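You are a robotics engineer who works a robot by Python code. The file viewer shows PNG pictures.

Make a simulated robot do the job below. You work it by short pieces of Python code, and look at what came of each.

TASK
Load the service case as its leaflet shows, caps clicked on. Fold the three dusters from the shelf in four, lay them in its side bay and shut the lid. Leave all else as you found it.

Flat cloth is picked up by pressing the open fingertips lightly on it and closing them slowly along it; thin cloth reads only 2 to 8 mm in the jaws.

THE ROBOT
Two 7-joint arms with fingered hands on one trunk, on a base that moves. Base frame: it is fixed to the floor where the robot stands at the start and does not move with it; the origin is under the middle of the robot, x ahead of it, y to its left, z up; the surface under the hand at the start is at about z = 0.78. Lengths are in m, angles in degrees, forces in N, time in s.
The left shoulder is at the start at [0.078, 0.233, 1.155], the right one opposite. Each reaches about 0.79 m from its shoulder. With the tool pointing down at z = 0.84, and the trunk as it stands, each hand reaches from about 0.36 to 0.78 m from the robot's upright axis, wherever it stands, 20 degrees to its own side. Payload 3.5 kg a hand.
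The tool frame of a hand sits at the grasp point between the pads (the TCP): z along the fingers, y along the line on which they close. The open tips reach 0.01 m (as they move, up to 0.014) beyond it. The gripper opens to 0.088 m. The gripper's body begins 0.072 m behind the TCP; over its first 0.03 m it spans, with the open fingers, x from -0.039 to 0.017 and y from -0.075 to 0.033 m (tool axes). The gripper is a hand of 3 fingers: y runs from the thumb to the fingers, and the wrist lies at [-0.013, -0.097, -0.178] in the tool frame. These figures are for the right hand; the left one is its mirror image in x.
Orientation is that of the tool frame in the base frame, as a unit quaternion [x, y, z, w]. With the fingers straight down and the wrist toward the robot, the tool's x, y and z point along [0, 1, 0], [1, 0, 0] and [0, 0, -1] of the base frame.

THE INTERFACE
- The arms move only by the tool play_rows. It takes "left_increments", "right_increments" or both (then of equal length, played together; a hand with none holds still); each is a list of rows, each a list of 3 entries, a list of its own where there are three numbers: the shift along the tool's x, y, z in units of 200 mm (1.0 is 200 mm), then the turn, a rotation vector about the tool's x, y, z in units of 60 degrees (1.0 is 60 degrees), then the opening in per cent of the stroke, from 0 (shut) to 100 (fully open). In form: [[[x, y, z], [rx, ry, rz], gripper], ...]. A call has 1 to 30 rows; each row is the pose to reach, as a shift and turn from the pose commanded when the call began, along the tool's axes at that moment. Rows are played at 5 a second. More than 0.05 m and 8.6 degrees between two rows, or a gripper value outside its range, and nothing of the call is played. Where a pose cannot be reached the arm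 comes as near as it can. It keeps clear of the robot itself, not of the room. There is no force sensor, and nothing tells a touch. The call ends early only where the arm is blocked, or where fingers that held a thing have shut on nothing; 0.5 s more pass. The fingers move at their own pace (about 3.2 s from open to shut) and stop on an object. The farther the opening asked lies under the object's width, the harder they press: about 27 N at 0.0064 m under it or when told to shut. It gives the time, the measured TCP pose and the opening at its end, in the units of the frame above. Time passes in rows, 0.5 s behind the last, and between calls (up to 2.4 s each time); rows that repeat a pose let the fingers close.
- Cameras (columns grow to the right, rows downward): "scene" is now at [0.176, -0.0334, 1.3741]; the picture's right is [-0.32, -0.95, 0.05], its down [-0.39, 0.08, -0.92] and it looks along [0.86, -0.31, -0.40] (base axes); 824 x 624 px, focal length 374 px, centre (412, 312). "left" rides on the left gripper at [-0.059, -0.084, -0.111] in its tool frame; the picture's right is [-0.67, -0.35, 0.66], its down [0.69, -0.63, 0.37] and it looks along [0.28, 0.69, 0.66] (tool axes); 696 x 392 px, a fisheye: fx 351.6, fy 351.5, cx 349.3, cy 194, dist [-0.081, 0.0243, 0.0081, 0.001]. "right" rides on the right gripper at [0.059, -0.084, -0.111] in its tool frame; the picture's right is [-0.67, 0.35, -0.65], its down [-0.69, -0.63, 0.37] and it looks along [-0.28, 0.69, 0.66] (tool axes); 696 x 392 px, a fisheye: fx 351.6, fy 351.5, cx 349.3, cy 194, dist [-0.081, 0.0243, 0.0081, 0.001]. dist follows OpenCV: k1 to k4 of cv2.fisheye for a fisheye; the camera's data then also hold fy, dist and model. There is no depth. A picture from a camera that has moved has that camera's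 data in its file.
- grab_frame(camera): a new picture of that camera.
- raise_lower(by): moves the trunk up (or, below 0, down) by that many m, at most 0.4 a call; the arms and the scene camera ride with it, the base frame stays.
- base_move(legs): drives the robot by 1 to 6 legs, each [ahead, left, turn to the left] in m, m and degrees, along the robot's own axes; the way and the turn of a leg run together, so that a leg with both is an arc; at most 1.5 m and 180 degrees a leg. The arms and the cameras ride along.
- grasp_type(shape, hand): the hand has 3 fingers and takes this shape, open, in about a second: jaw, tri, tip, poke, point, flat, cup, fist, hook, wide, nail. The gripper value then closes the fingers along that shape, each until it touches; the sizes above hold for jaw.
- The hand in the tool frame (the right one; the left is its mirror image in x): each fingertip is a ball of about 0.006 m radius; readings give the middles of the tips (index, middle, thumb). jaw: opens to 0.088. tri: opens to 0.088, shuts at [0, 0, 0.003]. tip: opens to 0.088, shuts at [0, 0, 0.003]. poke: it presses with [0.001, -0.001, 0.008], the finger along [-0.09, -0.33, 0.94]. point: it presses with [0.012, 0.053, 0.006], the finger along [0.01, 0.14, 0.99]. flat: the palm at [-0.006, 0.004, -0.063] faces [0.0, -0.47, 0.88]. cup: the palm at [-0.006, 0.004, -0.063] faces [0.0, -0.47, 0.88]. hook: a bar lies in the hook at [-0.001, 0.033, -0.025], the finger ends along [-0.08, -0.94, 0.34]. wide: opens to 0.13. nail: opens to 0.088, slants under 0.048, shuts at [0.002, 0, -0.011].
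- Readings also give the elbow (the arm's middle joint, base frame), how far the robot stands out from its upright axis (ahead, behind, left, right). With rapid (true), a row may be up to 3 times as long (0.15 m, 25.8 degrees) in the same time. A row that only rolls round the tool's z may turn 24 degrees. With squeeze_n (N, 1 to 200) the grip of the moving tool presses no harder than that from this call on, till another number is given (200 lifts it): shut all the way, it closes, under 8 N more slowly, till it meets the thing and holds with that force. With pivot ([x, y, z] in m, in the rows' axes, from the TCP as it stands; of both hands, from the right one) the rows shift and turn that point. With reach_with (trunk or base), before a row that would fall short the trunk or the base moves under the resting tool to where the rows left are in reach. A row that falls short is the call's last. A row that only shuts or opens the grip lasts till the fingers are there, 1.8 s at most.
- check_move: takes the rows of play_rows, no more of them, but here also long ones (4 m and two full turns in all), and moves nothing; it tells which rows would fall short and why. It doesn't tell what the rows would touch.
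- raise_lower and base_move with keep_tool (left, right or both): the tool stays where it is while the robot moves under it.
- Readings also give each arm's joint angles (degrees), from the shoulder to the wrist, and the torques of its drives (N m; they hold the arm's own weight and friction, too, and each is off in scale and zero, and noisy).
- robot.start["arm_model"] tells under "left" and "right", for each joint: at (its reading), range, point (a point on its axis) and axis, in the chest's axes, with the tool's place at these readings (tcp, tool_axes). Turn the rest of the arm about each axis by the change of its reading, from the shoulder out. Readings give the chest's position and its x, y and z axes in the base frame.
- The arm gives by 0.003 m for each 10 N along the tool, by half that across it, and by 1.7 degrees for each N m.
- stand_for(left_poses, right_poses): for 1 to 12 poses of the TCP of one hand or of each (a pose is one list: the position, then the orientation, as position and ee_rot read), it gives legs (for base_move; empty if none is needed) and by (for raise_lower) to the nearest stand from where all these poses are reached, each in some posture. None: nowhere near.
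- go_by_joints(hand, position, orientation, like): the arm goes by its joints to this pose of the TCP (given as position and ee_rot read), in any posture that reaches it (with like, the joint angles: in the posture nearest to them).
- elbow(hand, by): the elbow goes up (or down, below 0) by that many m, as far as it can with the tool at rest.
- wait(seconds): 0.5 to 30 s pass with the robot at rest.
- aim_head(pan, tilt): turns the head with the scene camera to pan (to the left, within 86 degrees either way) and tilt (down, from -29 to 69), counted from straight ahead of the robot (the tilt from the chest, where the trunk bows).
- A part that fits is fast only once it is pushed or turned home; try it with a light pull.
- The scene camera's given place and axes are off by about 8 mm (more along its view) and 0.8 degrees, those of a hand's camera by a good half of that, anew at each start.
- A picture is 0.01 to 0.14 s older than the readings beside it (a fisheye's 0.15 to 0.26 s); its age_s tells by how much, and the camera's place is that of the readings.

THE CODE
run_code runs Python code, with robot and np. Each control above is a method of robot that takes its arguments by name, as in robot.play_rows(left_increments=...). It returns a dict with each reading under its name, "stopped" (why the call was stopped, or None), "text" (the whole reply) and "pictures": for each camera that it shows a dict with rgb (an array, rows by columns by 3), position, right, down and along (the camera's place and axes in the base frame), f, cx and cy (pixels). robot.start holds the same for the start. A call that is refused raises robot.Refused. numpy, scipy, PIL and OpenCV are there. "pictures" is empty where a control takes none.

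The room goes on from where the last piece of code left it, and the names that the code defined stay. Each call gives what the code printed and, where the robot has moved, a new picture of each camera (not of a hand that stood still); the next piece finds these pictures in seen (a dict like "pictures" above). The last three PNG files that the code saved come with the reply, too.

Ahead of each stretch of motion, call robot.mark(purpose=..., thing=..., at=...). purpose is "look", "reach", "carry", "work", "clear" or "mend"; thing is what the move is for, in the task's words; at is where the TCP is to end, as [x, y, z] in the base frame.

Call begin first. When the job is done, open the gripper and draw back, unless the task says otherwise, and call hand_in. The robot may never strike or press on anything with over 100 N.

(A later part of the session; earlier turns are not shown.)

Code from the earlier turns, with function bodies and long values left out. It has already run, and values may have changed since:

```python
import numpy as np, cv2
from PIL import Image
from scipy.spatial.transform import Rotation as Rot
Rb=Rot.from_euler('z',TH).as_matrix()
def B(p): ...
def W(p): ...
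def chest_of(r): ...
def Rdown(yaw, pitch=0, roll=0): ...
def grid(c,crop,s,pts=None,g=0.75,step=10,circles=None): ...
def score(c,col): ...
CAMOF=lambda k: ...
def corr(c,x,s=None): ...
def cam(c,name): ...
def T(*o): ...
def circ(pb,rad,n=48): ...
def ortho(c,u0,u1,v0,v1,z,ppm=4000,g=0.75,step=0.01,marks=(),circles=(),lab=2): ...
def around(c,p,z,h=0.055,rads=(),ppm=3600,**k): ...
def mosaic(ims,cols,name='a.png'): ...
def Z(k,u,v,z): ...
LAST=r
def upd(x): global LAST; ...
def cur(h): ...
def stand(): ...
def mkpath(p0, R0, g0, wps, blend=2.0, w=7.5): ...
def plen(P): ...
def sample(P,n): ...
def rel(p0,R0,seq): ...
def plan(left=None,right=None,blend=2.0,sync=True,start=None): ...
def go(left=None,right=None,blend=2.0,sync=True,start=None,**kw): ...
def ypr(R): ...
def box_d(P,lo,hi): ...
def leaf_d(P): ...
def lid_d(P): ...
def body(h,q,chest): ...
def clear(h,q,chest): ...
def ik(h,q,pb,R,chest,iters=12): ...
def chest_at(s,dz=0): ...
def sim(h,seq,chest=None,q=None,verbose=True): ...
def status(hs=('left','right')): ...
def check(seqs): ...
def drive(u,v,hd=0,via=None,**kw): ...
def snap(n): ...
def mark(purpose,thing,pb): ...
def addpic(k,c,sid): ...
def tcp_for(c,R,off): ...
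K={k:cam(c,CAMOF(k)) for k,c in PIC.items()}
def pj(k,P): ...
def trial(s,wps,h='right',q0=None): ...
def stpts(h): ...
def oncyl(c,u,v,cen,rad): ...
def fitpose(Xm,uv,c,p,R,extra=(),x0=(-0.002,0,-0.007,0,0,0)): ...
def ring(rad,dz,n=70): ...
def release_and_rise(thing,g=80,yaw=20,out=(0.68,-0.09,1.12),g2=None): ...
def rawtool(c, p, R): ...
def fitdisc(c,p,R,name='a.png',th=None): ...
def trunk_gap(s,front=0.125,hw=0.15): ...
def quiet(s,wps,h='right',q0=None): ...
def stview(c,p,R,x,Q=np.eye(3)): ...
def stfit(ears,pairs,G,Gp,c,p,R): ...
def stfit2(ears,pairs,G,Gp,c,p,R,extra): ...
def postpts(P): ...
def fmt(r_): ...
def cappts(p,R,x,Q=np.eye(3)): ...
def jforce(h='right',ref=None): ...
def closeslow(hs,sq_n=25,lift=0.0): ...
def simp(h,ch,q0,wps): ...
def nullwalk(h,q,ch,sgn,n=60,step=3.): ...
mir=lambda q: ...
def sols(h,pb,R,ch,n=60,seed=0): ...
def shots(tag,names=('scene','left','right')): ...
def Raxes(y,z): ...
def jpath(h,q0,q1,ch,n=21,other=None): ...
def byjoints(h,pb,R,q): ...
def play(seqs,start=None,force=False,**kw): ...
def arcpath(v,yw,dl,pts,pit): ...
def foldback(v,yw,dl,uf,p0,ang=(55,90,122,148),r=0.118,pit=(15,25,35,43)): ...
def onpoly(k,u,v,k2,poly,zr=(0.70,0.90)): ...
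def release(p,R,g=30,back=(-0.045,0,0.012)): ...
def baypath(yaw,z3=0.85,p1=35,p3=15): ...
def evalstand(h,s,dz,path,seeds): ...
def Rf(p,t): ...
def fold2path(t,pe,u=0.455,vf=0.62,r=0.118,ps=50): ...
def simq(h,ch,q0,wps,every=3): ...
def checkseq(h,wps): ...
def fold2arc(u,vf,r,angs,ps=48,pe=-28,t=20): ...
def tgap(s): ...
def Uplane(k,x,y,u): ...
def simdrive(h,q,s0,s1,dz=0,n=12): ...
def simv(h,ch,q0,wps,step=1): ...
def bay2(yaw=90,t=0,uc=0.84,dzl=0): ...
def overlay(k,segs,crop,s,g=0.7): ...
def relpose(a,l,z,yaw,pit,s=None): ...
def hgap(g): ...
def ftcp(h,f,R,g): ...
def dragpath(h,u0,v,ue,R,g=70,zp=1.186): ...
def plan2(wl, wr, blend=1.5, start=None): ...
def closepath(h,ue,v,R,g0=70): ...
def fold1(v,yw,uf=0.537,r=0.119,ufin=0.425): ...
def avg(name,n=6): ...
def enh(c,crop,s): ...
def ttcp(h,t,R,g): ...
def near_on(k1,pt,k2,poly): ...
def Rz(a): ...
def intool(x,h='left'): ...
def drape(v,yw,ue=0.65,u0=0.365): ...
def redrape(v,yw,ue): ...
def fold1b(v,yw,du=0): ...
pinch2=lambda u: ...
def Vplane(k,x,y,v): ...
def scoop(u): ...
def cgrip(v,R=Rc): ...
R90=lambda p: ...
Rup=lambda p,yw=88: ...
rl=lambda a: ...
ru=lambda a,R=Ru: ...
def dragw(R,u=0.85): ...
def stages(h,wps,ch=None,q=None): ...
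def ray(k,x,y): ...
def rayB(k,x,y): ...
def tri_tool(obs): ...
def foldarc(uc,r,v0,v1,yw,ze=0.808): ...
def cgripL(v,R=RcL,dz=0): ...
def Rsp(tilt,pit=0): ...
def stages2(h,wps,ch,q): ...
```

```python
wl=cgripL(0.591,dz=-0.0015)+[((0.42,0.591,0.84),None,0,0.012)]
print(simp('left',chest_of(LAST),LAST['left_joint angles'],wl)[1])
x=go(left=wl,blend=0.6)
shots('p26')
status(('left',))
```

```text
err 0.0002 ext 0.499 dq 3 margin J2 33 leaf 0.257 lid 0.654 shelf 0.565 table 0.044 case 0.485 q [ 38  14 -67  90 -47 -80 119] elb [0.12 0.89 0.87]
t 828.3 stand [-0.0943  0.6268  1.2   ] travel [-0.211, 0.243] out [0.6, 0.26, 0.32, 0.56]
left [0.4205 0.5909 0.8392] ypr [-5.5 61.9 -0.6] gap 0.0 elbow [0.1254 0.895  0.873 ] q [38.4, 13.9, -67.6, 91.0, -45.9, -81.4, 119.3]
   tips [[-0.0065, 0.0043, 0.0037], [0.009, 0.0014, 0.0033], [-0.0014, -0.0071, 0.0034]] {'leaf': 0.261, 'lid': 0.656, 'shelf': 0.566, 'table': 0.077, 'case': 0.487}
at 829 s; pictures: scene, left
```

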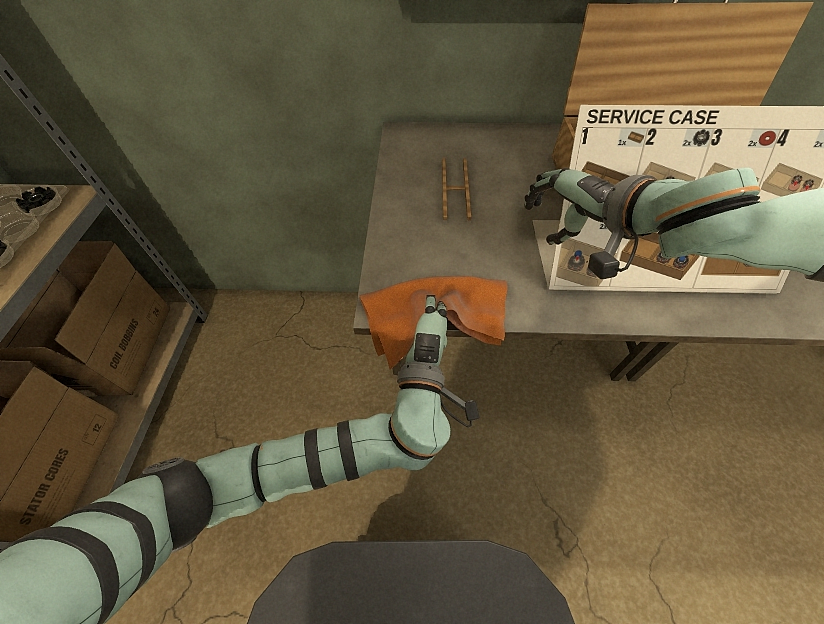

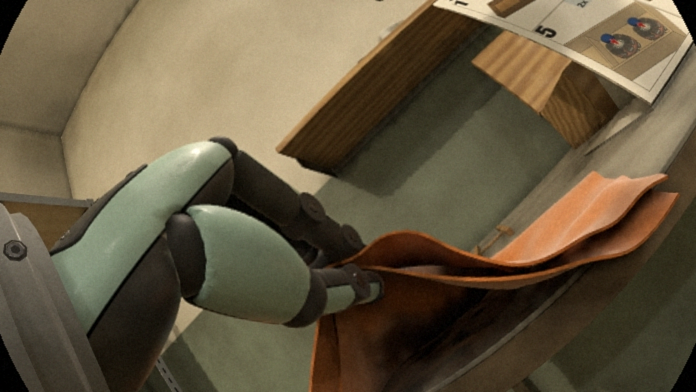

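```python
wl=[((0.44,0.60,0.92),Rdown(-15,72),0,0.014),((0.46,0.64,1.02),Rdown(-42,82),0,0.016)]
stages('left',wl)
mark('work','orange duster',wl[-1][0])
x=go(left=wl)
shots('p27')
status()
Image.fromarray(grid(K['Cp27'],(340,130,520,330),4,g=0.7)).save('a.png')
```

```text
[0.44 0.6  0.92] err 0.0002 ext 0.451 dq 2 margin J2 37 leaf 0.262 lid 0.648 shelf 0.516 table 0.079 case 0.485 q [ 46  24 -68  99 -49 -74 122] elb [0.16 0.94 0.91]
[0.46 0.64 1.02] err 0.0001 ext 0.423 dq 7 margin J7 15 leaf 0.278 lid 0.648 shelf 0.441 table 0.118 case 0.487 q [ 59  46 -69 104 -72 -52 157] elb [0.2  1.02 1.01]
t 832.6 stand [-0.0943  0.6268  1.2   ] travel [-0.211, 0.243] out [0.6, 0.26, 0.46, 0.56]
left [0.4593 0.64   1.0206] ypr [-39.6  81.9  -2.3] gap 0.0 elbow [0.1936 1.0278 1.005 ] q [58.2, 46.2, -68.1, 105.0, -70.7, -52.2, 155.5]
   tips [[-0.0065, 0.0043, 0.0037], [0.0098, 0.0003, 0.0028], [-0.0014, -0.0071, 0.0034]] {'leaf': 0.357, 'lid': 0.667, 'shelf': 0.444, 'table': 0.133, 'case': 0.525}
right [0.4697 0.4502 0.9791] ypr [28.1 24.  -0.1] gap 0.0429 elbow [0.1577 0.1429 1.169 ] q [78.6, 80.7, -75.3, 119.9, 43.7, -37.4, 76.2]
   tips [[0.0045, 0.0276, 0.0032], [-0.0107, 0.0286, 0.0034], [0.0001, -0.0285, 0.0013]] {'leaf': 0.177, 'lid': 0.525, 'shelf': 0.407, 'table': 0.239, 'case': 0.349}
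at 833 s; pictures: scene, left, a.png
```

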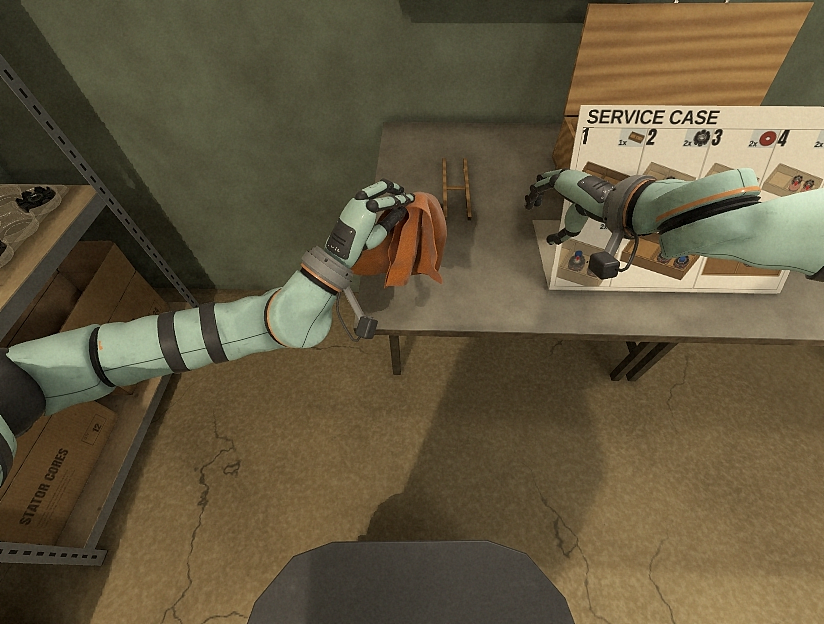

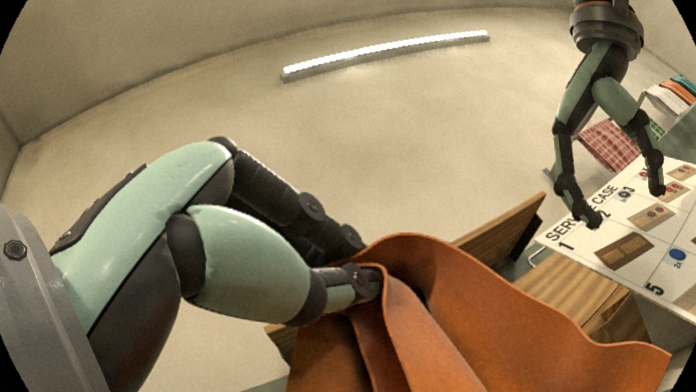

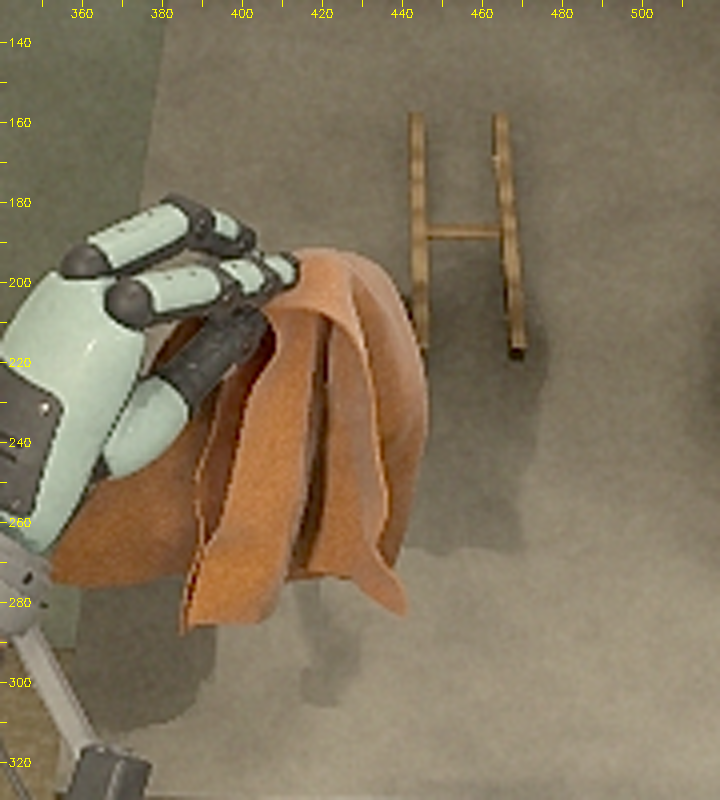

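```python
shots('p28')
Image.fromarray(grid(K['Rp28'],(0,0,348,260),3,g=0.7)).save('a.png')
```

```text
at 834 s; pictures: a.png
```

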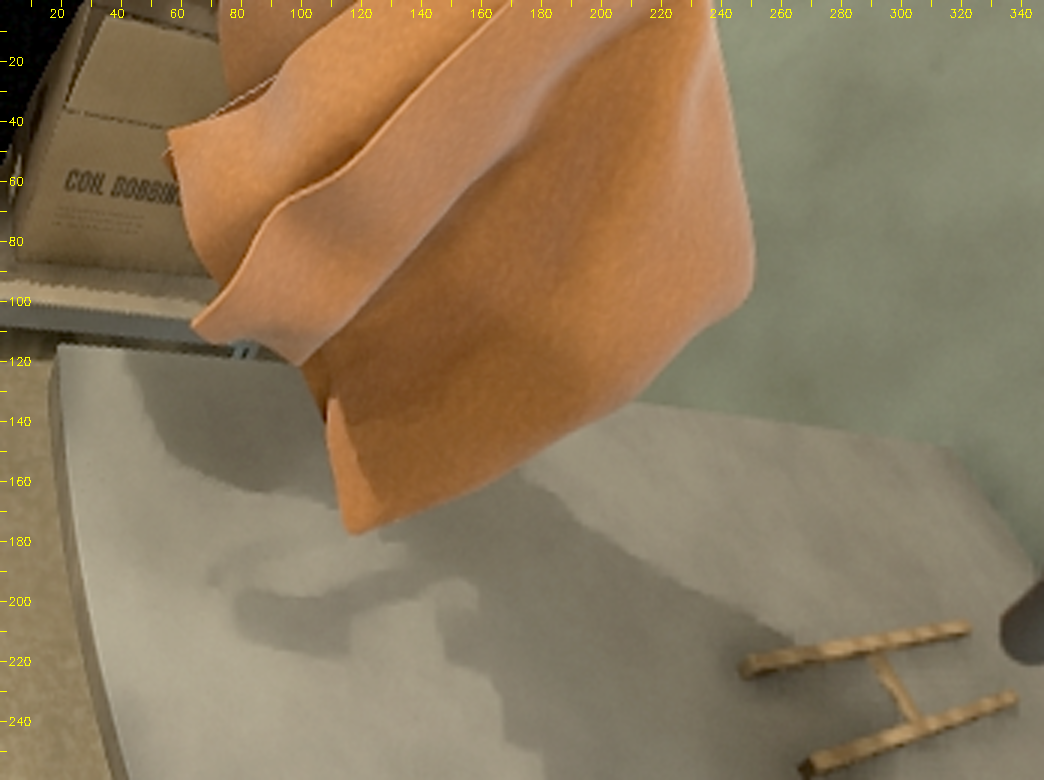

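```python
Image.fromarray(grid(K['Cp28'],(340,150,480,300),6,g=0.8)).save('a.png')
sil=[(412,192),(425,192),(436,198),(443,215),(446,235),(443,250),(438,270)]
for q in [(250,95),(246,55),(240,20),(235,0),(118,177),(190,145)]:
    print(q,near_on('Rp28',q,'Cp28',sil))
print('corner',T(('Cp28',441,283),('Rp28',63,108)),T(('Cp28',386,287),('Rp28',55,43)))
print(B(np.array(K['Rp28']['position'])))
for q in [(250,95),(246,55),(235,0)]:
    print([np.round(pj('Cp28',W(Vplane('Rp28',*q,v)))) for v in (0.56,0.58,0.6,0.62,0.64)],[Vplane('Rp28',*q,v) for v in (0.58,0.62)])
```

```text
(250, 95) (np.float64(0.0), array([0.5867, 0.6192, 0.9382]), array([420.775, 192.   ]))
(246, 55) (np.float64(0.0), array([0.538 , 0.6163, 0.9749]), array([423.05, 192.  ]))
(240, 20) (np.float64(0.0), array([0.5094, 0.621 , 0.9964]), array([420.125, 192.   ]))
(235, 0) (np.float64(0.0), array([0.497 , 0.6273, 1.0057]), array([415.575, 192.   ]))
(118, 177) (np.float64(0.005), array([0.4757, 0.5891, 0.8622]), array([438., 270.]))
(190, 145) (np.float64(0.0), array([0.5122, 0.579 , 0.9076]), array([445.55, 237.25]))
corner (array([0.4033, 0.5903, 0.9213]), array([0.0015, 0.0015])) (array([0.4069, 0.6693, 0.9104]), array([0.0006, 0.0006]))
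[0.3331 0.4436 1.0489]
[array([462., 208.]), array([447., 202.]), array([433., 197.]), array([420., 192.]), array([409., 187.])] [array([0.5301, 0.58  , 0.9629]), array([0.5879, 0.62  , 0.9377])]
[array([465., 208.]), array([449., 202.]), array([434., 196.]), array([421., 191.]), array([408., 186.])] [array([0.4949, 0.58  , 0.9904]), array([0.5424, 0.62  , 0.9733])]
[array([469., 212.]), array([452., 206.]), array([436., 200.]), array([421., 194.]), array([407., 189.])] [array([0.4548, 0.58  , 1.0169]), array([0.4904, 0.62  , 1.0075])]
at 834 s; pictures: a.png
```

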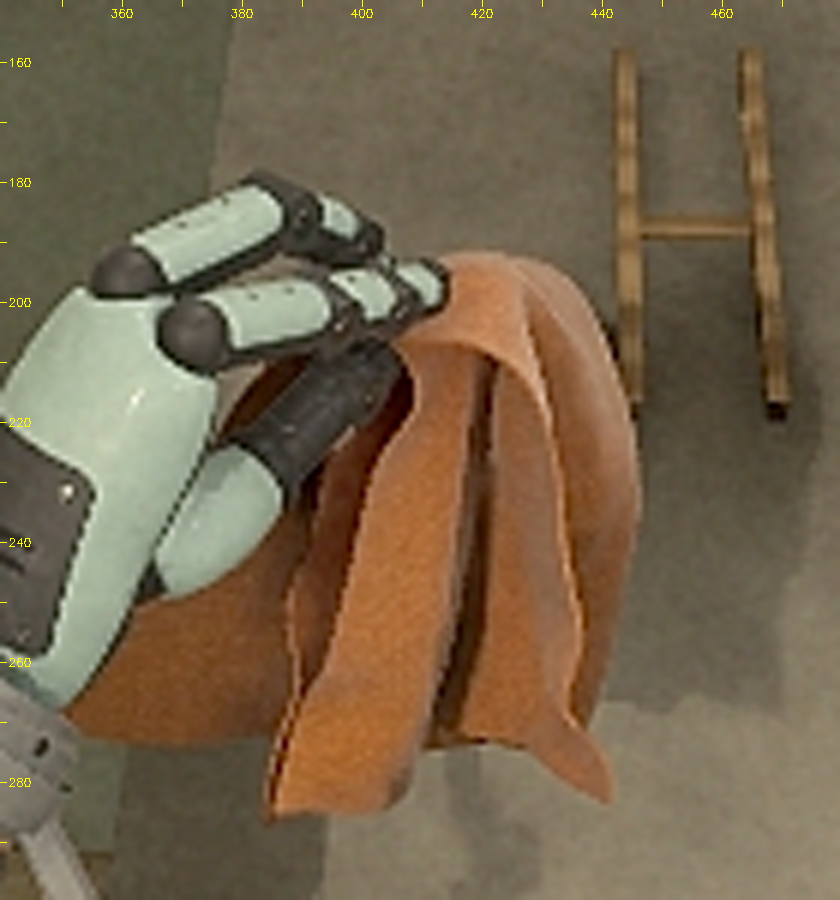

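```python
def Rridge(az,sl,pit=0):
    a=np.radians(az);s=np.radians(sl)
    d=np.array([np.cos(a)*np.cos(s),np.sin(a)*np.cos(s),-np.sin(s)]);y=np.array([-np.sin(a),np.cos(a),0]);z=np.cross(-d,y)
    p=np.radians(pit)
    return Raxes(y*np.cos(p)-z*np.sin(p),z*np.cos(p)+y*np.sin(p))
print(np.round(Rb.T@Rridge(-26,33),2))
ch=chest_of(LAST);q0=np.array(LAST['right_joint angles'])
for az,sl,pit in [(-26,30,0),(-35,30,0),(-45,30,0),(-45,30,10),(-55,30,0)]:
    R=Rridge(az,sl,pit);z=(Rb.T@R)[:,2];P=np.array([0.495,0.60,0.98])
    q,o=stages2('right',[(P-0.07*z+[0,-0.03,0],R,50,0.02),(P,R,50,0.02)],ch,q0);print(az,sl,pit,'\n ',o[0],'\n ',o[1])
q0=np.array(LAST['left_joint angles'])
for yw,pt,rl in [(-60,75,0),(-60,82,0),(-65,70,0)]:
    q,o=stages2('left',[((0.46,0.64,1.02),Rdown(yw,pt,rl),0,0.02)],ch,q0);print(yw,pt,o[0])
```

```text
[[-0.75  0.44 -0.49]
 [ 0.37  0.9   0.24]
 [ 0.54  0.   -0.84]]
-26 30 0 
  err 0.0036 ext 0.585 dq 29 margin J5 0 leaf 0.109 lid 0.401 shelf 0.211 table 0.242 case 0.313 q [  98   31  -66   25  164 -106   -3] elb [0.29 0.37 1.16] 
  err 0.0002 ext 0.584 dq 6 margin J5 1 leaf 0.102 lid 0.402 shelf 0.213 table 0.238 case 0.302 q [ 90  36 -69  49 154 -85  -3] elb [0.29 0.34 1.13]
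-35 30 0 
  err 0.0004 ext 0.561 dq 28 margin J5 0 leaf 0.119 lid 0.419 shelf 0.235 table 0.243 case 0.320 q [ 98  43 -78  47 164 -85  -1] elb [0.28 0.31 1.18] 
  err 0.0002 ext 0.560 dq 4 margin J5 0 leaf 0.113 lid 0.420 shelf 0.237 table 0.238 case 0.311 q [ 94  42 -80  61 155 -68  -2] elb [0.28 0.31 1.15]
-45 30 0 
  err 0.0001 ext 0.533 dq 25 margin J5 9 leaf 0.135 lid 0.443 shelf 0.263 table 0.243 case 0.332 q [ 97  51 -79  62 155 -70   7] elb [0.27 0.27 1.19] 
  err 0.0000 ext 0.532 dq 3 margin J5 10 leaf 0.131 lid 0.444 shelf 0.264 table 0.238 case 0.324 q [ 94  47 -82  71 146 -55   8] elb [0.27 0.28 1.16]
-45 30 10 
  err 0.0001 ext 0.495 dq 28 margin J5 16 leaf 0.142 lid 0.466 shelf 0.299 table 0.243 case 0.332 q [ 93  60 -77  77 148 -52   4] elb [0.24 0.23 1.18] 
  err 0.0000 ext 0.494 dq 3 margin J5 17 leaf 0.142 lid 0.467 shelf 0.300 table 0.233 case 0.326 q [ 91  53 -82  81 138 -38   6] elb [0.26 0.26 1.16]
-55 30 0 
  err 0.0002 ext 0.504 dq 23 margin J5 20 leaf 0.146 lid 0.469 shelf 0.291 table 0.243 case 0.336 q [ 98  57 -81  74 144 -58  18] elb [0.25 0.25 1.19] 
  err 0.0001 ext 0.503 dq 3 margin J5 20 leaf 0.147 lid 0.470 shelf 0.292 table 0.238 case 0.337 q [ 96  51 -85  80 134 -44  22] elb [0.27 0.27 1.17]
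-60 75 err 0.1016 ext 0.430 dq 9 margin J7 0 leaf 0.357 lid 0.658 shelf 0.416 table 0.134 case 0.524 q [ 71  53 -80  98 -92 -47 172] elb [0.21 1.04 1.07]
-60 82 err 0.1226 ext 0.443 dq 10 margin J7 0 leaf 0.357 lid 0.656 shelf 0.419 table 0.127 case 0.521 q [ 69  50 -79  94 -92 -56 172] elb [0.22 1.03 1.05]
-65 70 err 0.1538 ext 0.434 dq 8 margin J7 0 leaf 0.357 lid 0.657 shelf 0.406 table 0.135 case 0.525 q [ 81  55 -90  97 -93 -48 172] elb [0.23 1.03 1.11]
at 834 s; pictures: none, as the robot has not moved
```

```python
q0=np.array(LAST['left_joint angles'])
for P,yw,pt,rl in [((0.43,0.64,1.02),-50,70,0),((0.43,0.64,1.02),-55,60,0),((0.43,0.64,1.06),-55,65,0),((0.43,0.62,1.08),-55,70,0),((0.43,0.62,1.08),-60,55,0)]:
    q,o=stages2('left',[(P,Rdown(yw,pt,rl),0,0.02)],ch,q0);print(P,yw,pt,o[0])
q0=np.array(LAST['right_joint angles'])
for az,sl,pit,P in [(-42,35,8,(0.465,0.595,1.02)),(-42,42,10,(0.465,0.595,1.02)),(-45,42,15,(0.465,0.595,1.02)),(-35,35,15,(0.465,0.595,1.02))]:
    R=Rridge(az,sl,pit);z=(Rb.T@R)[:,2];P=np.array(P)
    q,o=stages2('right',[(P-0.06*z+[0,-0.03,0],R,50,0.02),(P,R,50,0.02)],ch,q0);print(az,sl,pit,'\n ',o[0],'\n ',o[1])
```

```text
(0.43, 0.64, 1.02) -50 70 err 0.0002 ext 0.398 dq 5 margin J7 17 leaf 0.360 lid 0.670 shelf 0.446 table 0.139 case 0.529 q [ 63  55 -71 113 -64 -39 151] elb [0.19 1.06 1.05]
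(0.43, 0.64, 1.02) -55 60 err 0.0001 ext 0.400 dq 7 margin J7 17 leaf 0.359 lid 0.668 shelf 0.442 table 0.138 case 0.528 q [ 71  60 -74 114 -59 -27 149] elb [0.2  1.06 1.09]
(0.43, 0.64, 1.06) -55 65 err 0.0000 ext 0.398 dq 8 margin J7 17 leaf 0.360 lid 0.670 shelf 0.435 table 0.142 case 0.529 q [ 71  60 -71 116 -60 -28 152] elb [0.2  1.07 1.09]
(0.43, 0.62, 1.08) -55 70 err 0.0001 ext 0.400 dq 5 margin J7 17 leaf 0.358 lid 0.668 shelf 0.434 table 0.139 case 0.527 q [ 71  56 -69 115 -60 -32 151] elb [0.21 1.05 1.08]
(0.43, 0.62, 1.08) -60 55 err 0.0000 ext 0.399 dq 7 margin J7 18 leaf 0.358 lid 0.668 shelf 0.421 table 0.141 case 0.527 q [ 84  62 -76 114 -47 -16 143] elb [0.21 1.05 1.15]
-42 35 8 
  err 0.0002 ext 0.493 dq 27 margin J5 8 leaf 0.163 lid 0.476 shelf 0.304 table 0.243 case 0.349 q [ 94  61 -76  78 156 -60   6] elb [0.24 0.22 1.19] 
  err 0.0001 ext 0.491 dq 4 margin J5 8 leaf 0.162 lid 0.477 shelf 0.305 table 0.269 case 0.349 q [ 93  57 -79  85 147 -46   7] elb [0.25 0.24 1.17]
-42 42 10 
  err 0.0002 ext 0.500 dq 30 margin J5 2 leaf 0.146 lid 0.460 shelf 0.296 table 0.243 case 0.329 q [ 90  61 -73  75 162 -61   4] elb [0.24 0.22 1.17] 
  err 0.0002 ext 0.499 dq 3 margin J5 2 leaf 0.145 lid 0.461 shelf 0.298 table 0.261 case 0.327 q [ 89  57 -76  83 153 -47   4] elb [0.25 0.24 1.16]
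-45 42 15 
  err 0.0002 ext 0.471 dq 28 margin J5 9 leaf 0.157 lid 0.484 shelf 0.324 table 0.243 case 0.340 q [ 86  66 -71  85 155 -48   5] elb [0.22 0.19 1.17] 
  err 0.0001 ext 0.470 dq 3 margin J5 9 leaf 0.158 lid 0.484 shelf 0.325 table 0.258 case 0.338 q [ 87  60 -76  91 145 -34   7] elb [0.24 0.22 1.15]
-35 35 15 
  err 0.0001 ext 0.492 dq 32 margin J5 4 leaf 0.157 lid 0.470 shelf 0.304 table 0.243 case 0.340 q [ 90  62 -72  78 160 -59  -3] elb [0.23 0.22 1.17] 
  err 0.0002 ext 0.491 dq 3 margin J5 4 leaf 0.153 lid 0.471 shelf 0.305 table 0.265 case 0.336 q [ 89  57 -76  85 151 -45  -3] elb [0.25 0.24 1.16]
at 834 s; pictures: none, as the robot has not moved
```

```python
Rr=Rridge(-48,42,15);z=(Rb.T@Rr)[:,2];P=np.array([0.462,0.60,0.98])
wl=[((0.43,0.645,1.02),Rdown(-55,63),0,0.012)]
wr=[((0.48,0.49,1.02),Rot.from_matrix(np.array([cur('right')[1],Rr])).mean().as_matrix(),54,0.02),(P-0.075*z,Rr,56,0.02)]
stages('left',wl);stages('right',wr)
sq=plan(left=wl,right=wr);check(sq)
```

```text
[0.43  0.645 1.02 ] err 0.0002 ext 0.400 dq 6 margin J7 16 leaf 0.359 lid 0.669 shelf 0.444 table 0.138 case 0.528 q [ 69  59 -73 113 -67 -29 156] elb [0.19 1.07 1.08]
[0.48 0.49 1.02] err 0.0001 ext 0.406 dq 20 margin J4 25 leaf 0.164 lid 0.503 shelf 0.361 table 0.242 case 0.341 q [ 95  77 -88 104 110 -22  25] elb [0.18 0.17 1.21]
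[0.48  0.551 1.034] err 0.0002 ext 0.458 dq 10 margin J5 18 leaf 0.157 lid 0.488 shelf 0.335 table 0.272 case 0.333 q [ 84  64 -71  89 146 -39   8] elb [0.22 0.2  1.15]
every row is in reach
left fingertips at the last pose, as now bent (base frame): [[0.484, 0.596, 1.021], [0.496, 0.606, 1.018], [0.485, 0.604, 1.012]]
right fingertips at the last pose, as now bent (base frame): [[0.55, 0.522, 1.04], [0.556, 0.513, 1.03], [0.503, 0.494, 1.027]]
at 834 s; pictures: scene
```

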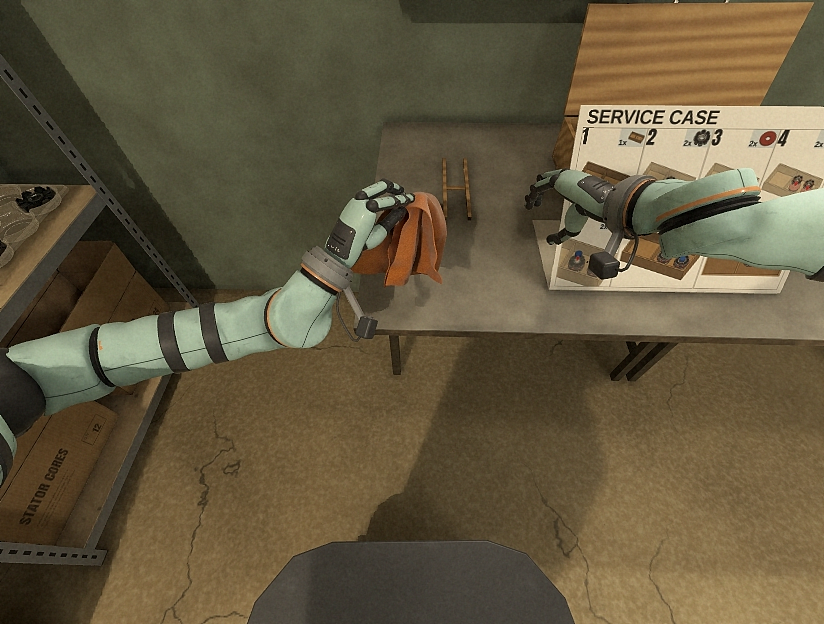

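```python
mark('reach','orange duster',P)
play(sq)
shots('p29')
status()
Image.fromarray(grid(K['Cp29'],(340,150,520,330),5,g=0.8)).save('a.png')
Image.fromarray(grid(K['Rp29'],(0,0,460,392),2,g=0.7)).save('b.png')
```

```text
t 836.0 stand [-0.0943  0.6268  1.2   ] travel [-0.211, 0.243] out [0.64, 0.26, 0.5, 0.5]
left [0.4302 0.6461 1.019 ] ypr [-56.1  63.    1. ] gap 0.0 elbow [0.1919 1.0688 1.08  ] q [68.2, 59.8, -73.0, 114.1, -66.9, -28.9, 155.1]
   tips [[-0.0065, 0.0043, 0.0037], [0.0087, -0.0002, 0.0018], [-0.002, -0.0078, 0.0037]] {'leaf': 0.385, 'lid': 0.692, 'shelf': 0.446, 'table': 0.202, 'case': 0.553}
right [0.4799 0.5516 1.0336] ypr [32.  11.2 42.8] gap 0.048 elbow [0.221  0.1978 1.154 ] q [83.9, 64.9, -71.0, 90.3, 145.5, -38.7, 8.6]
   tips [[0.0053, 0.0294, 0.0032], [-0.0103, 0.0308, 0.0034], [0.0003, -0.0307, 0.0018]] {'leaf': 0.161, 'lid': 0.492, 'shelf': 0.337, 'table': 0.274, 'case': 0.337}
at 836 s; pictures: scene, right, left, a.png, b.png
```

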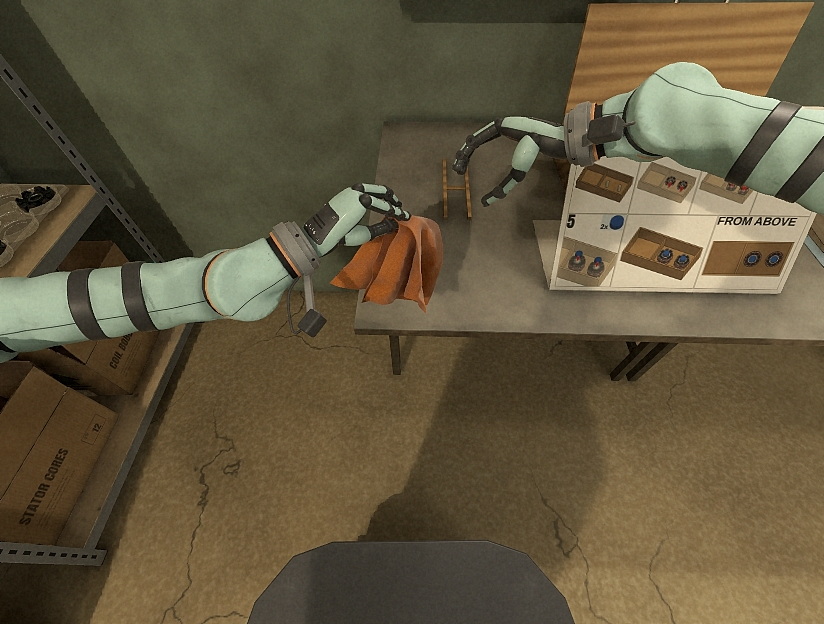

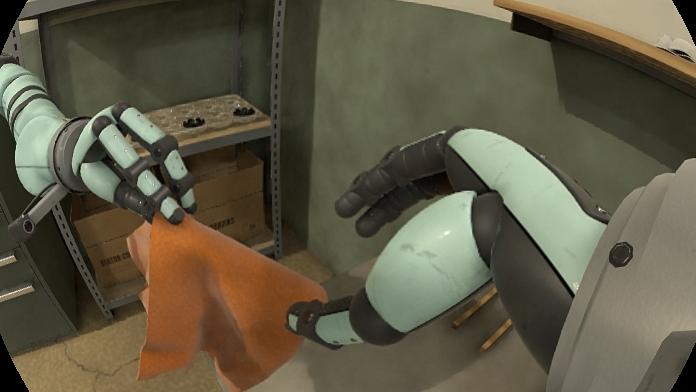

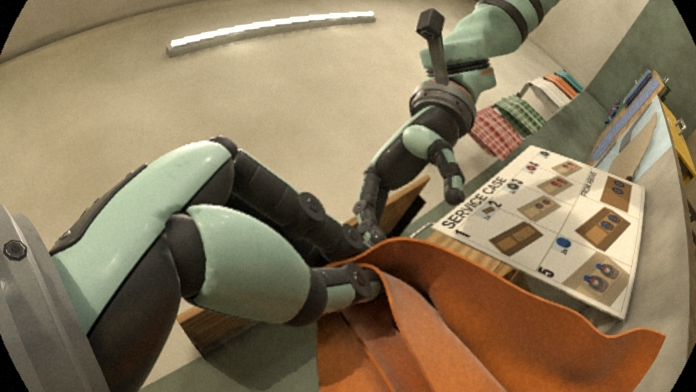

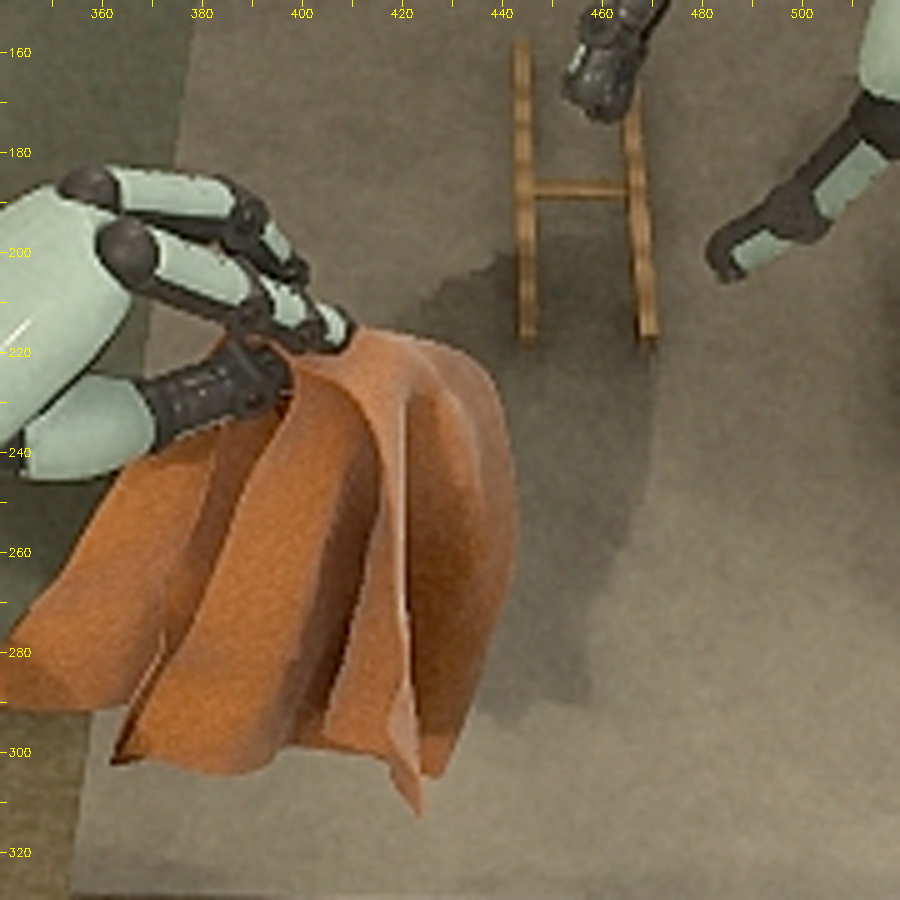

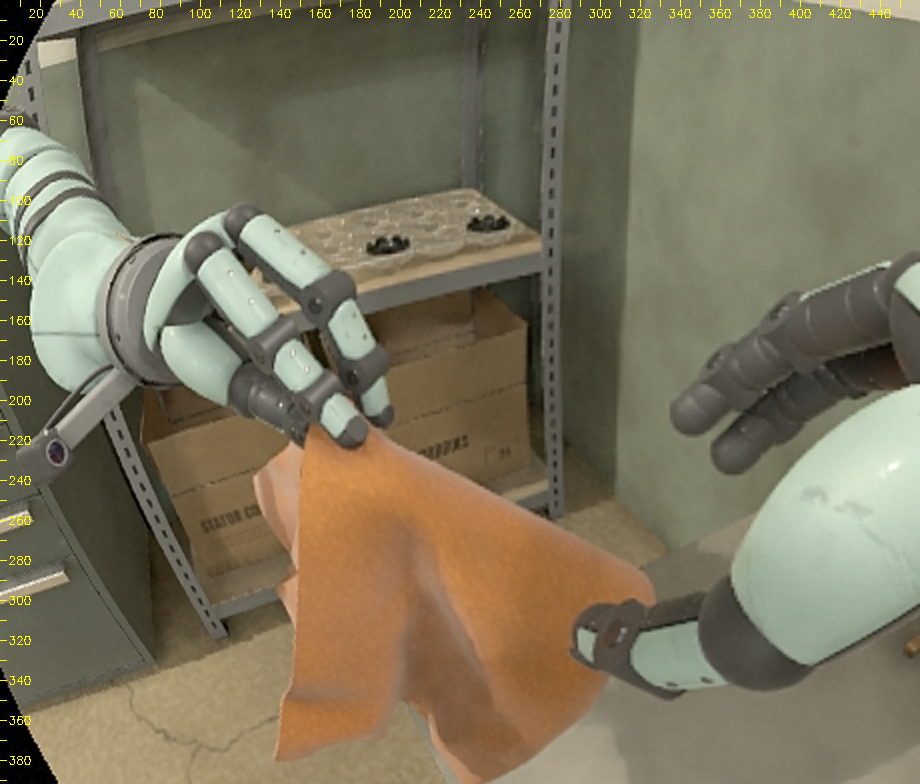

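```python
sil=[(404,215),(411,215),(422,217),(433,220),(439,228),(443,245),(443,260),(436,285),(428,305)]
for q in [(190,218),(220,232),(250,248),(280,264),(318,284),(326,296),(300,345),(243,391)]:
    print(q,near_on('Rp29',q,'Cp29',sil))
print(cur('left')[0])
for q in [(220,232),(250,248),(280,264),(318,284)]:
    print(q,[(np.round(Vplane('Rp29',*q,v),3),round(float(np.linalg.norm(Vplane('Rp29',*q,v)-cur('left')[0])),3),np.round(pj('Cp29',W(Vplane('Rp29',*q,v))))) for v in (0.58,0.60,0.62)])
```

```text
(190, 218) (np.float64(0.0), array([0.4371, 0.6365, 1.016 ]), array([408.2, 215. ]))
(220, 232) (np.float64(0.0), array([0.4539, 0.6326, 1.0016]), array([411.55, 215.1 ]))
(250, 248) (np.float64(0.0), array([0.4707, 0.6262, 0.986 ]), array([416.5, 216. ]))
(280, 264) (np.float64(0.0), array([0.4886, 0.6187, 0.9691]), array([421.725, 216.95 ]))
(318, 284) (np.float64(0.0), array([0.5141, 0.6081, 0.9439]), array([428.325, 218.725]))
(326, 296) (np.float64(0.0), array([0.5154, 0.5992, 0.9378]), array([433.9, 221.2]))
(300, 345) (np.float64(0.0001), array([0.4823, 0.5848, 0.9146]), array([443.  , 247.25]))
(243, 391) (np.float64(0.0), array([0.4314, 0.6037, 0.8454]), array([429.8, 300.5]))
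[0.4302 0.6461 1.019 ]
(220, 232) [(array([0.44 , 0.58 , 1.044]), 0.071, array([455., 195.])), (array([0.445, 0.6  , 1.028]), 0.049, array([438., 203.])), (array([0.45 , 0.62 , 1.012]), 0.034, array([421., 211.]))]
(250, 248) [(array([0.453, 0.58 , 1.03 ]), 0.071, array([453., 198.])), (array([0.461, 0.6  , 1.011]), 0.056, array([437., 206.])), (array([0.468, 0.62 , 0.992]), 0.054, array([421., 214.]))]
(280, 264) [(array([0.468, 0.58 , 1.012]), 0.077, array([452., 202.])), (array([0.479, 0.6  , 0.99 ]), 0.073, array([435., 210.])), (array([0.489, 0.62 , 0.968]), 0.083, array([421., 217.]))]
(318, 284) [(array([0.493, 0.58 , 0.982]), 0.099, array([449., 208.])), (array([0.508, 0.6  , 0.955]), 0.111, array([434., 216.])), (array([0.523, 0.62 , 0.928]), 0.133, array([420., 223.]))]
at 836 s; pictures: none, as the robot has not moved
```

```python
ch=chest_of(LAST)
q0=np.array(LAST['left_joint angles'])
for P_,yw,pt,rl in [((0.43,0.645,1.02),-66,63,0),((0.42,0.63,1.02),-66,63,0),((0.42,0.63,1.02),-64,68,0),((0.42,0.63,1.05),-66,63,0)]:
    q,o=stages2('left',[(P_,Rdown(yw,pt,rl),0,0.02)],ch,q0);print(P_,yw,pt,o[0])
q0=np.array(LAST['right_joint angles'])
for az,sl,pit,P_ in [(-38,38,8,(0.446,0.61,0.973)),(-36,38,5,(0.446,0.61,0.973)),(-33,36,8,(0.446,0.61,0.973))]:
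    R=Rridge(az,sl,pit);z=(Rb.T@R)[:,2];P_=np.array(P_)
    q,o=stages2('right',[(P_-0.04*z,R,50,0.02),(P_,R,50,0.02)],ch,q0);print(az,sl,pit,'\n ',o[0],'\n ',o[1])
```

```text
(0.43, 0.645, 1.02) -66 63 err 0.1223 ext 0.400 dq 16 margin J7 0 leaf 0.381 lid 0.682 shelf 0.430 table 0.180 case 0.547 q [ 82  61 -89 106 -93 -38 172] elb [0.21 1.06 1.13]
(0.42, 0.63, 1.02) -66 63 err 0.0883 ext 0.392 dq 13 margin J7 0 leaf 0.373 lid 0.680 shelf 0.439 table 0.190 case 0.541 q [ 78  59 -84 108 -92 -33 172] elb [0.21 1.05 1.11]
(0.42, 0.63, 1.02) -64 68 err 0.0700 ext 0.394 dq 12 margin J7 0 leaf 0.372 lid 0.680 shelf 0.444 table 0.179 case 0.540 q [ 71  57 -78 108 -92 -35 172] elb [0.21 1.05 1.08]
(0.42, 0.63, 1.05) -66 63 err 0.0835 ext 0.384 dq 11 margin J7 0 leaf 0.381 lid 0.687 shelf 0.432 table 0.205 case 0.550 q [ 79  61 -80 110 -92 -28 172] elb [0.21 1.06 1.12]
-38 38 8 
  err 0.0001 ext 0.485 dq 5 margin J5 14 leaf 0.141 lid 0.472 shelf 0.313 table 0.251 case 0.324 q [ 86  54 -72  81 150 -54   5] elb [0.25 0.24 1.14] 
  err 0.0001 ext 0.484 dq 2 margin J5 15 leaf 0.141 lid 0.474 shelf 0.316 table 0.219 case 0.323 q [ 84  53 -74  84 145 -48   4] elb [0.26 0.25 1.13]
-36 38 5 
  err 0.0002 ext 0.501 dq 8 margin J5 11 leaf 0.132 lid 0.462 shelf 0.297 table 0.252 case 0.319 q [ 88  51 -72  75 153 -62   4] elb [0.26 0.26 1.14] 
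  err 0.0001 ext 0.499 dq 3 margin J5 11 leaf 0.133 lid 0.463 shelf 0.300 table 0.221 case 0.319 q [ 85  50 -74  80 149 -55   4] elb [0.26 0.26 1.13]
-33 36 8 
  err 0.0002 ext 0.497 dq 7 margin J5 12 leaf 0.135 lid 0.465 shelf 0.301 table 0.253 case 0.321 q [ 87  52 -71  77 152 -61   1] elb [0.26 0.26 1.14] 
  err 0.0001 ext 0.495 dq 2 margin J5 13 leaf 0.136 lid 0.467 shelf 0.304 table 0.221 case 0.320 q [ 84  51 -72  81 147 -54   1] elb [0.26 0.26 1.12]
at 836 s; pictures: none, as the robot has not moved
```

```python
Rr=Rridge(-33,37,6);z=(Rb.T@Rr)[:,2];P=np.array([0.4475,0.6125,0.9725])
wl=[((0.418,0.628,1.02),Rdown(-58,63),0,0.008),((0.418,0.628,1.02),None,0,0.01)]
wr=[(P-0.055*z,Rr,58,0.014),(P,Rr,58,0.010)]
stages('left',wl);stages('right',wr)
mark('reach','orange duster',P)
play(plan2(wl,wr,blend=1))
shots('p30')
status()
Image.fromarray(grid(K['Cp30'],(340,150,520,330),5,g=0.8)).save('a.png')
```

```text
[0.418 0.628 1.02 ] err 0.0001 ext 0.370 dq 1 margin J7 15 leaf 0.374 lid 0.685 shelf 0.446 table 0.197 case 0.544 q [ 69  58 -73 114 -69 -28 157] elb [0.2  1.06 1.08]
[0.418 0.628 1.02 ] err 0.0000 ext 0.370 dq 0 margin J7 15 leaf 0.374 lid 0.685 shelf 0.451 table 0.197 case 0.544 q [ 69  58 -73 114 -69 -28 157] elb [0.2  1.06 1.08]
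[0.472 0.59  1.016] err 0.0002 ext 0.513 dq 8 margin J5 8 leaf 0.128 lid 0.454 shelf 0.284 table 0.265 case 0.319 q [ 89  49 -71  71 156 -67   3] elb [0.27 0.27 1.14]
[0.448 0.612 0.972] err 0.0002 ext 0.512 dq 2 margin J5 9 leaf 0.128 lid 0.455 shelf 0.285 table 0.221 case 0.317 q [ 85  49 -73  78 149 -58   1] elb [0.26 0.27 1.12]
t 839.5 stand [-0.0943  0.6268  1.2   ] travel [-0.211, 0.243] out [0.63, 0.26, 0.49, 0.44]
left [0.4175 0.6275 1.0203] ypr [-57.6  63.   -0.5] gap 0.0 elbow [0.1987 1.0604 1.076 ] q [69.1, 58.1, -73.3, 114.9, -66.7, -27.8, 154.7]
   tips [[-0.0065, 0.0043, 0.0037], [0.0087, -0.0002, 0.0018], [-0.002, -0.0078, 0.0037]] {'leaf': 0.376, 'lid': 0.689, 'shelf': 0.453, 'table': 0.2, 'case': 0.546}
right [0.448  0.6119 0.9725] ypr [53.4  4.7 37.1] gap 0.0499 elbow [0.2602 0.2637 1.095 ] q [78.3, 46.9, -60.4, 78.9, 139.7, -64.2, 9.7]
   tips [[0.0047, 0.0308, 0.0033], [-0.0103, 0.0308, 0.0034], [0.0, -0.032, 0.0016]] {'leaf': 0.138, 'lid': 0.473, 'shelf': 0.316, 'table': 0.224, 'case': 0.321}
at 840 s; pictures: scene, right, left, a.png
```

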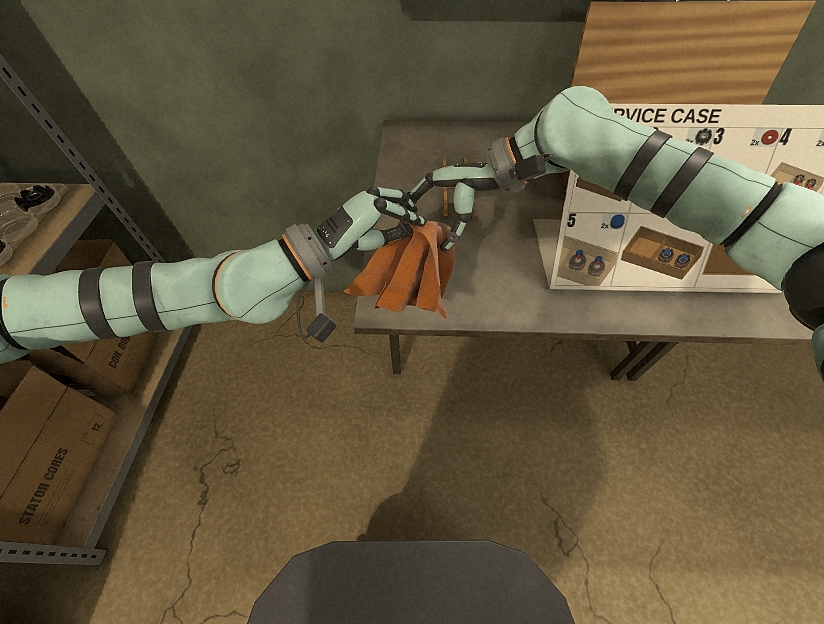

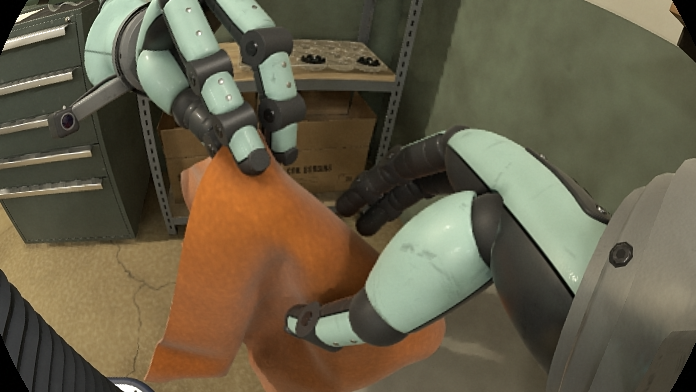

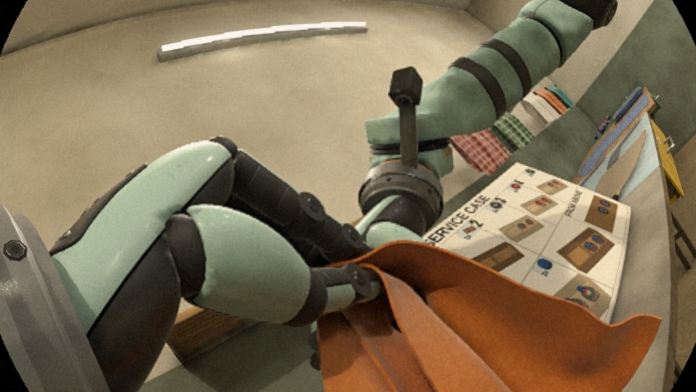

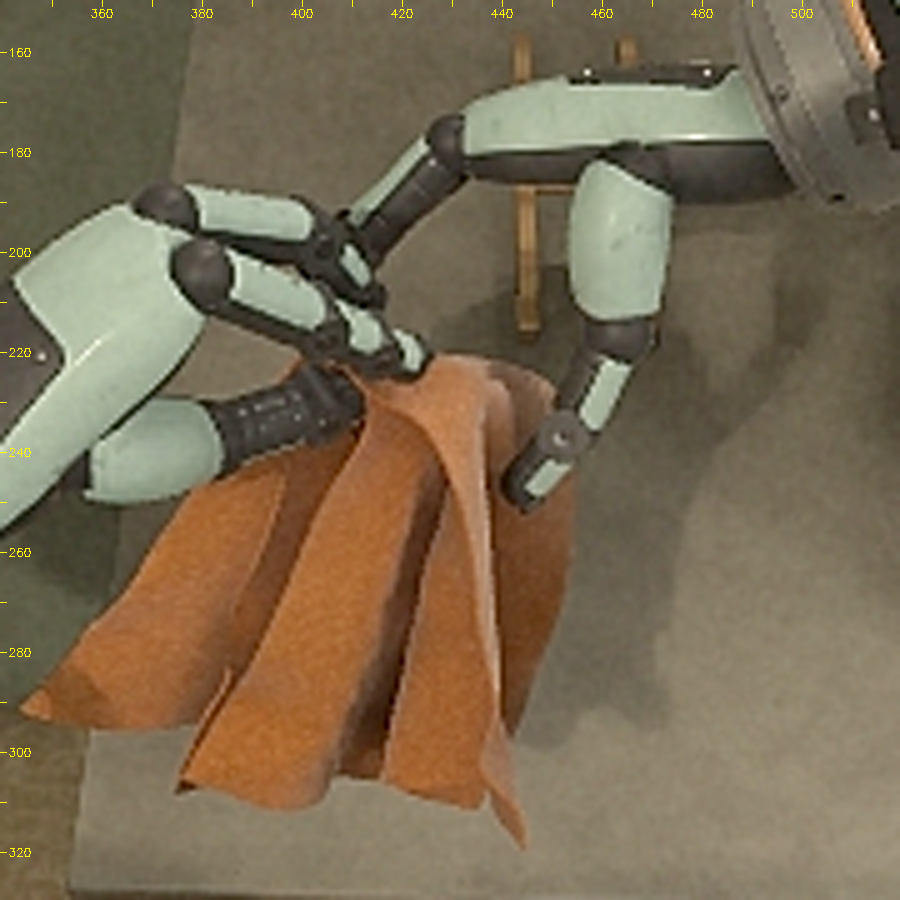

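```python
def ray_tool(k,x,y,h):
    o,d=rayB(k,x,y);p,R=cur(h);M=(Rb.T@R).T;return M@(o-p),M@d
for q in [(290,176),(320,200),(345,222),(378,250),(443,320),(440,345)]:
    o,d=ray_tool('Rp30',*q,'right')
    print(q,[np.round(o+d*(yy-o[1])/d[1],3) for yy in (-0.01,0,0.01,0.02)])
sil=[(418,221),(426,221),(436,222),(444,224),(450,230),(454,250),(453,270),(444,295)]
for q in [(290,176),(345,222),(378,250),(443,320),(440,345)]:
    r=near_on('Rp30',q,'Cp30',sil);print(q,r,intool(r[1],'right'))
print(intool(cur('left')[0],'right'))
```

```text
(290, 176) [array([ 0.042, -0.01 , -0.03 ]), array([ 0.04 ,  0.   , -0.019]), array([ 0.038,  0.01 , -0.007]), array([0.036, 0.02 , 0.004])]
(320, 200) [array([ 0.03 , -0.01 , -0.032]), array([ 0.026,  0.   , -0.021]), array([ 0.022,  0.01 , -0.01 ]), array([0.019, 0.02 , 0.002])]
(345, 222) [array([ 0.019, -0.01 , -0.033]), array([ 0.013,  0.   , -0.022]), array([ 0.008,  0.01 , -0.011]), array([0.003, 0.02 , 0.   ])]
(378, 250) [array([ 0.003, -0.01 , -0.034]), array([-0.004,  0.   , -0.023]), array([-0.012,  0.01 , -0.012]), array([-0.019,  0.02 , -0.002])]
(443, 320) [array([-0.045, -0.01 , -0.03 ]), array([-0.059,  0.   , -0.019]), array([-0.073,  0.01 , -0.008]), array([-0.087,  0.02 ,  0.004])]
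(440, 345) [array([-0.066, -0.01 , -0.015]), array([-0.083,  0.   , -0.002]), array([-0.1  ,  0.01 ,  0.011]), array([-0.116,  0.02 ,  0.025])]
(290, 176) (np.float64(0.0), array([0.4292, 0.6217, 1.0116]), array([420.2, 221. ])) [ 0.0403 -0.0001 -0.0187]
(345, 222) (np.float64(0.0), array([0.4507, 0.6135, 0.9928]), array([426.25 , 221.025])) [ 0.0111  0.0046 -0.0167]
(378, 250) (np.float64(0.0), array([0.466 , 0.6078, 0.9788]), array([430. , 221.4])) [-0.0101  0.0079 -0.0147]
(443, 320) (np.float64(0.0001), array([0.5039, 0.5836, 0.9394]), array([444.6, 224.6])) [-0.0697  0.0079 -0.0102]
(440, 345) (np.float64(0.0001), array([0.5029, 0.5741, 0.9266]), array([450.3, 231.5])) [-0.0809 -0.0014 -0.0035]
[ 0.0559 -0.0017 -0.018 ]
at 840 s; pictures: none, as the robot has not moved
```

```python
M=Rb.T@Rr
P2=P+0.008*M[:,2]+0.002*M[:,1]
x=go(right=[(P2,Rr,44,0.005,3),(P2,None,0,0.01,8),(None,None,0,0.01,2)],blend=0.6)
shots('p31')
status()
Image.fromarray(grid(K['Cp31'],(340,150,520,330),5,g=0.8)).save('a.png')
```

```text
t 844.0 stand [-0.0943  0.6268  1.2   ] travel [-0.211, 0.243] out [0.62, 0.26, 0.49, 0.44]
left [0.4177 0.6274 1.0201] ypr [-57.4  63.   -0.7] gap 0.0 elbow [0.1987 1.0604 1.076 ] q [69.1, 58.1, -73.3, 114.9, -66.7, -27.8, 154.7]
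   tips [[-0.0065, 0.0043, 0.0037], [0.0087, -0.0002, 0.0018], [-0.002, -0.0078, 0.0037]] {'leaf': 0.376, 'lid': 0.689, 'shelf': 0.454, 'table': 0.2, 'case': 0.546}
right [0.4442 0.6168 0.9664] ypr [53.3  4.7 37.2] gap 0.0066 elbow [0.2591 0.2646 1.091 ] q [77.8, 46.5, -60.7, 79.7, 138.5, -62.9, 9.9]
   tips [[0.0033, 0.0096, 0.0028], [-0.0095, 0.0071, 0.0027], [0.001, -0.0031, 0.0]] {'leaf': 0.14, 'lid': 0.476, 'shelf': 0.32, 'table': 0.218, 'case': 0.322}
at 845 s; pictures: scene, right, a.png
```

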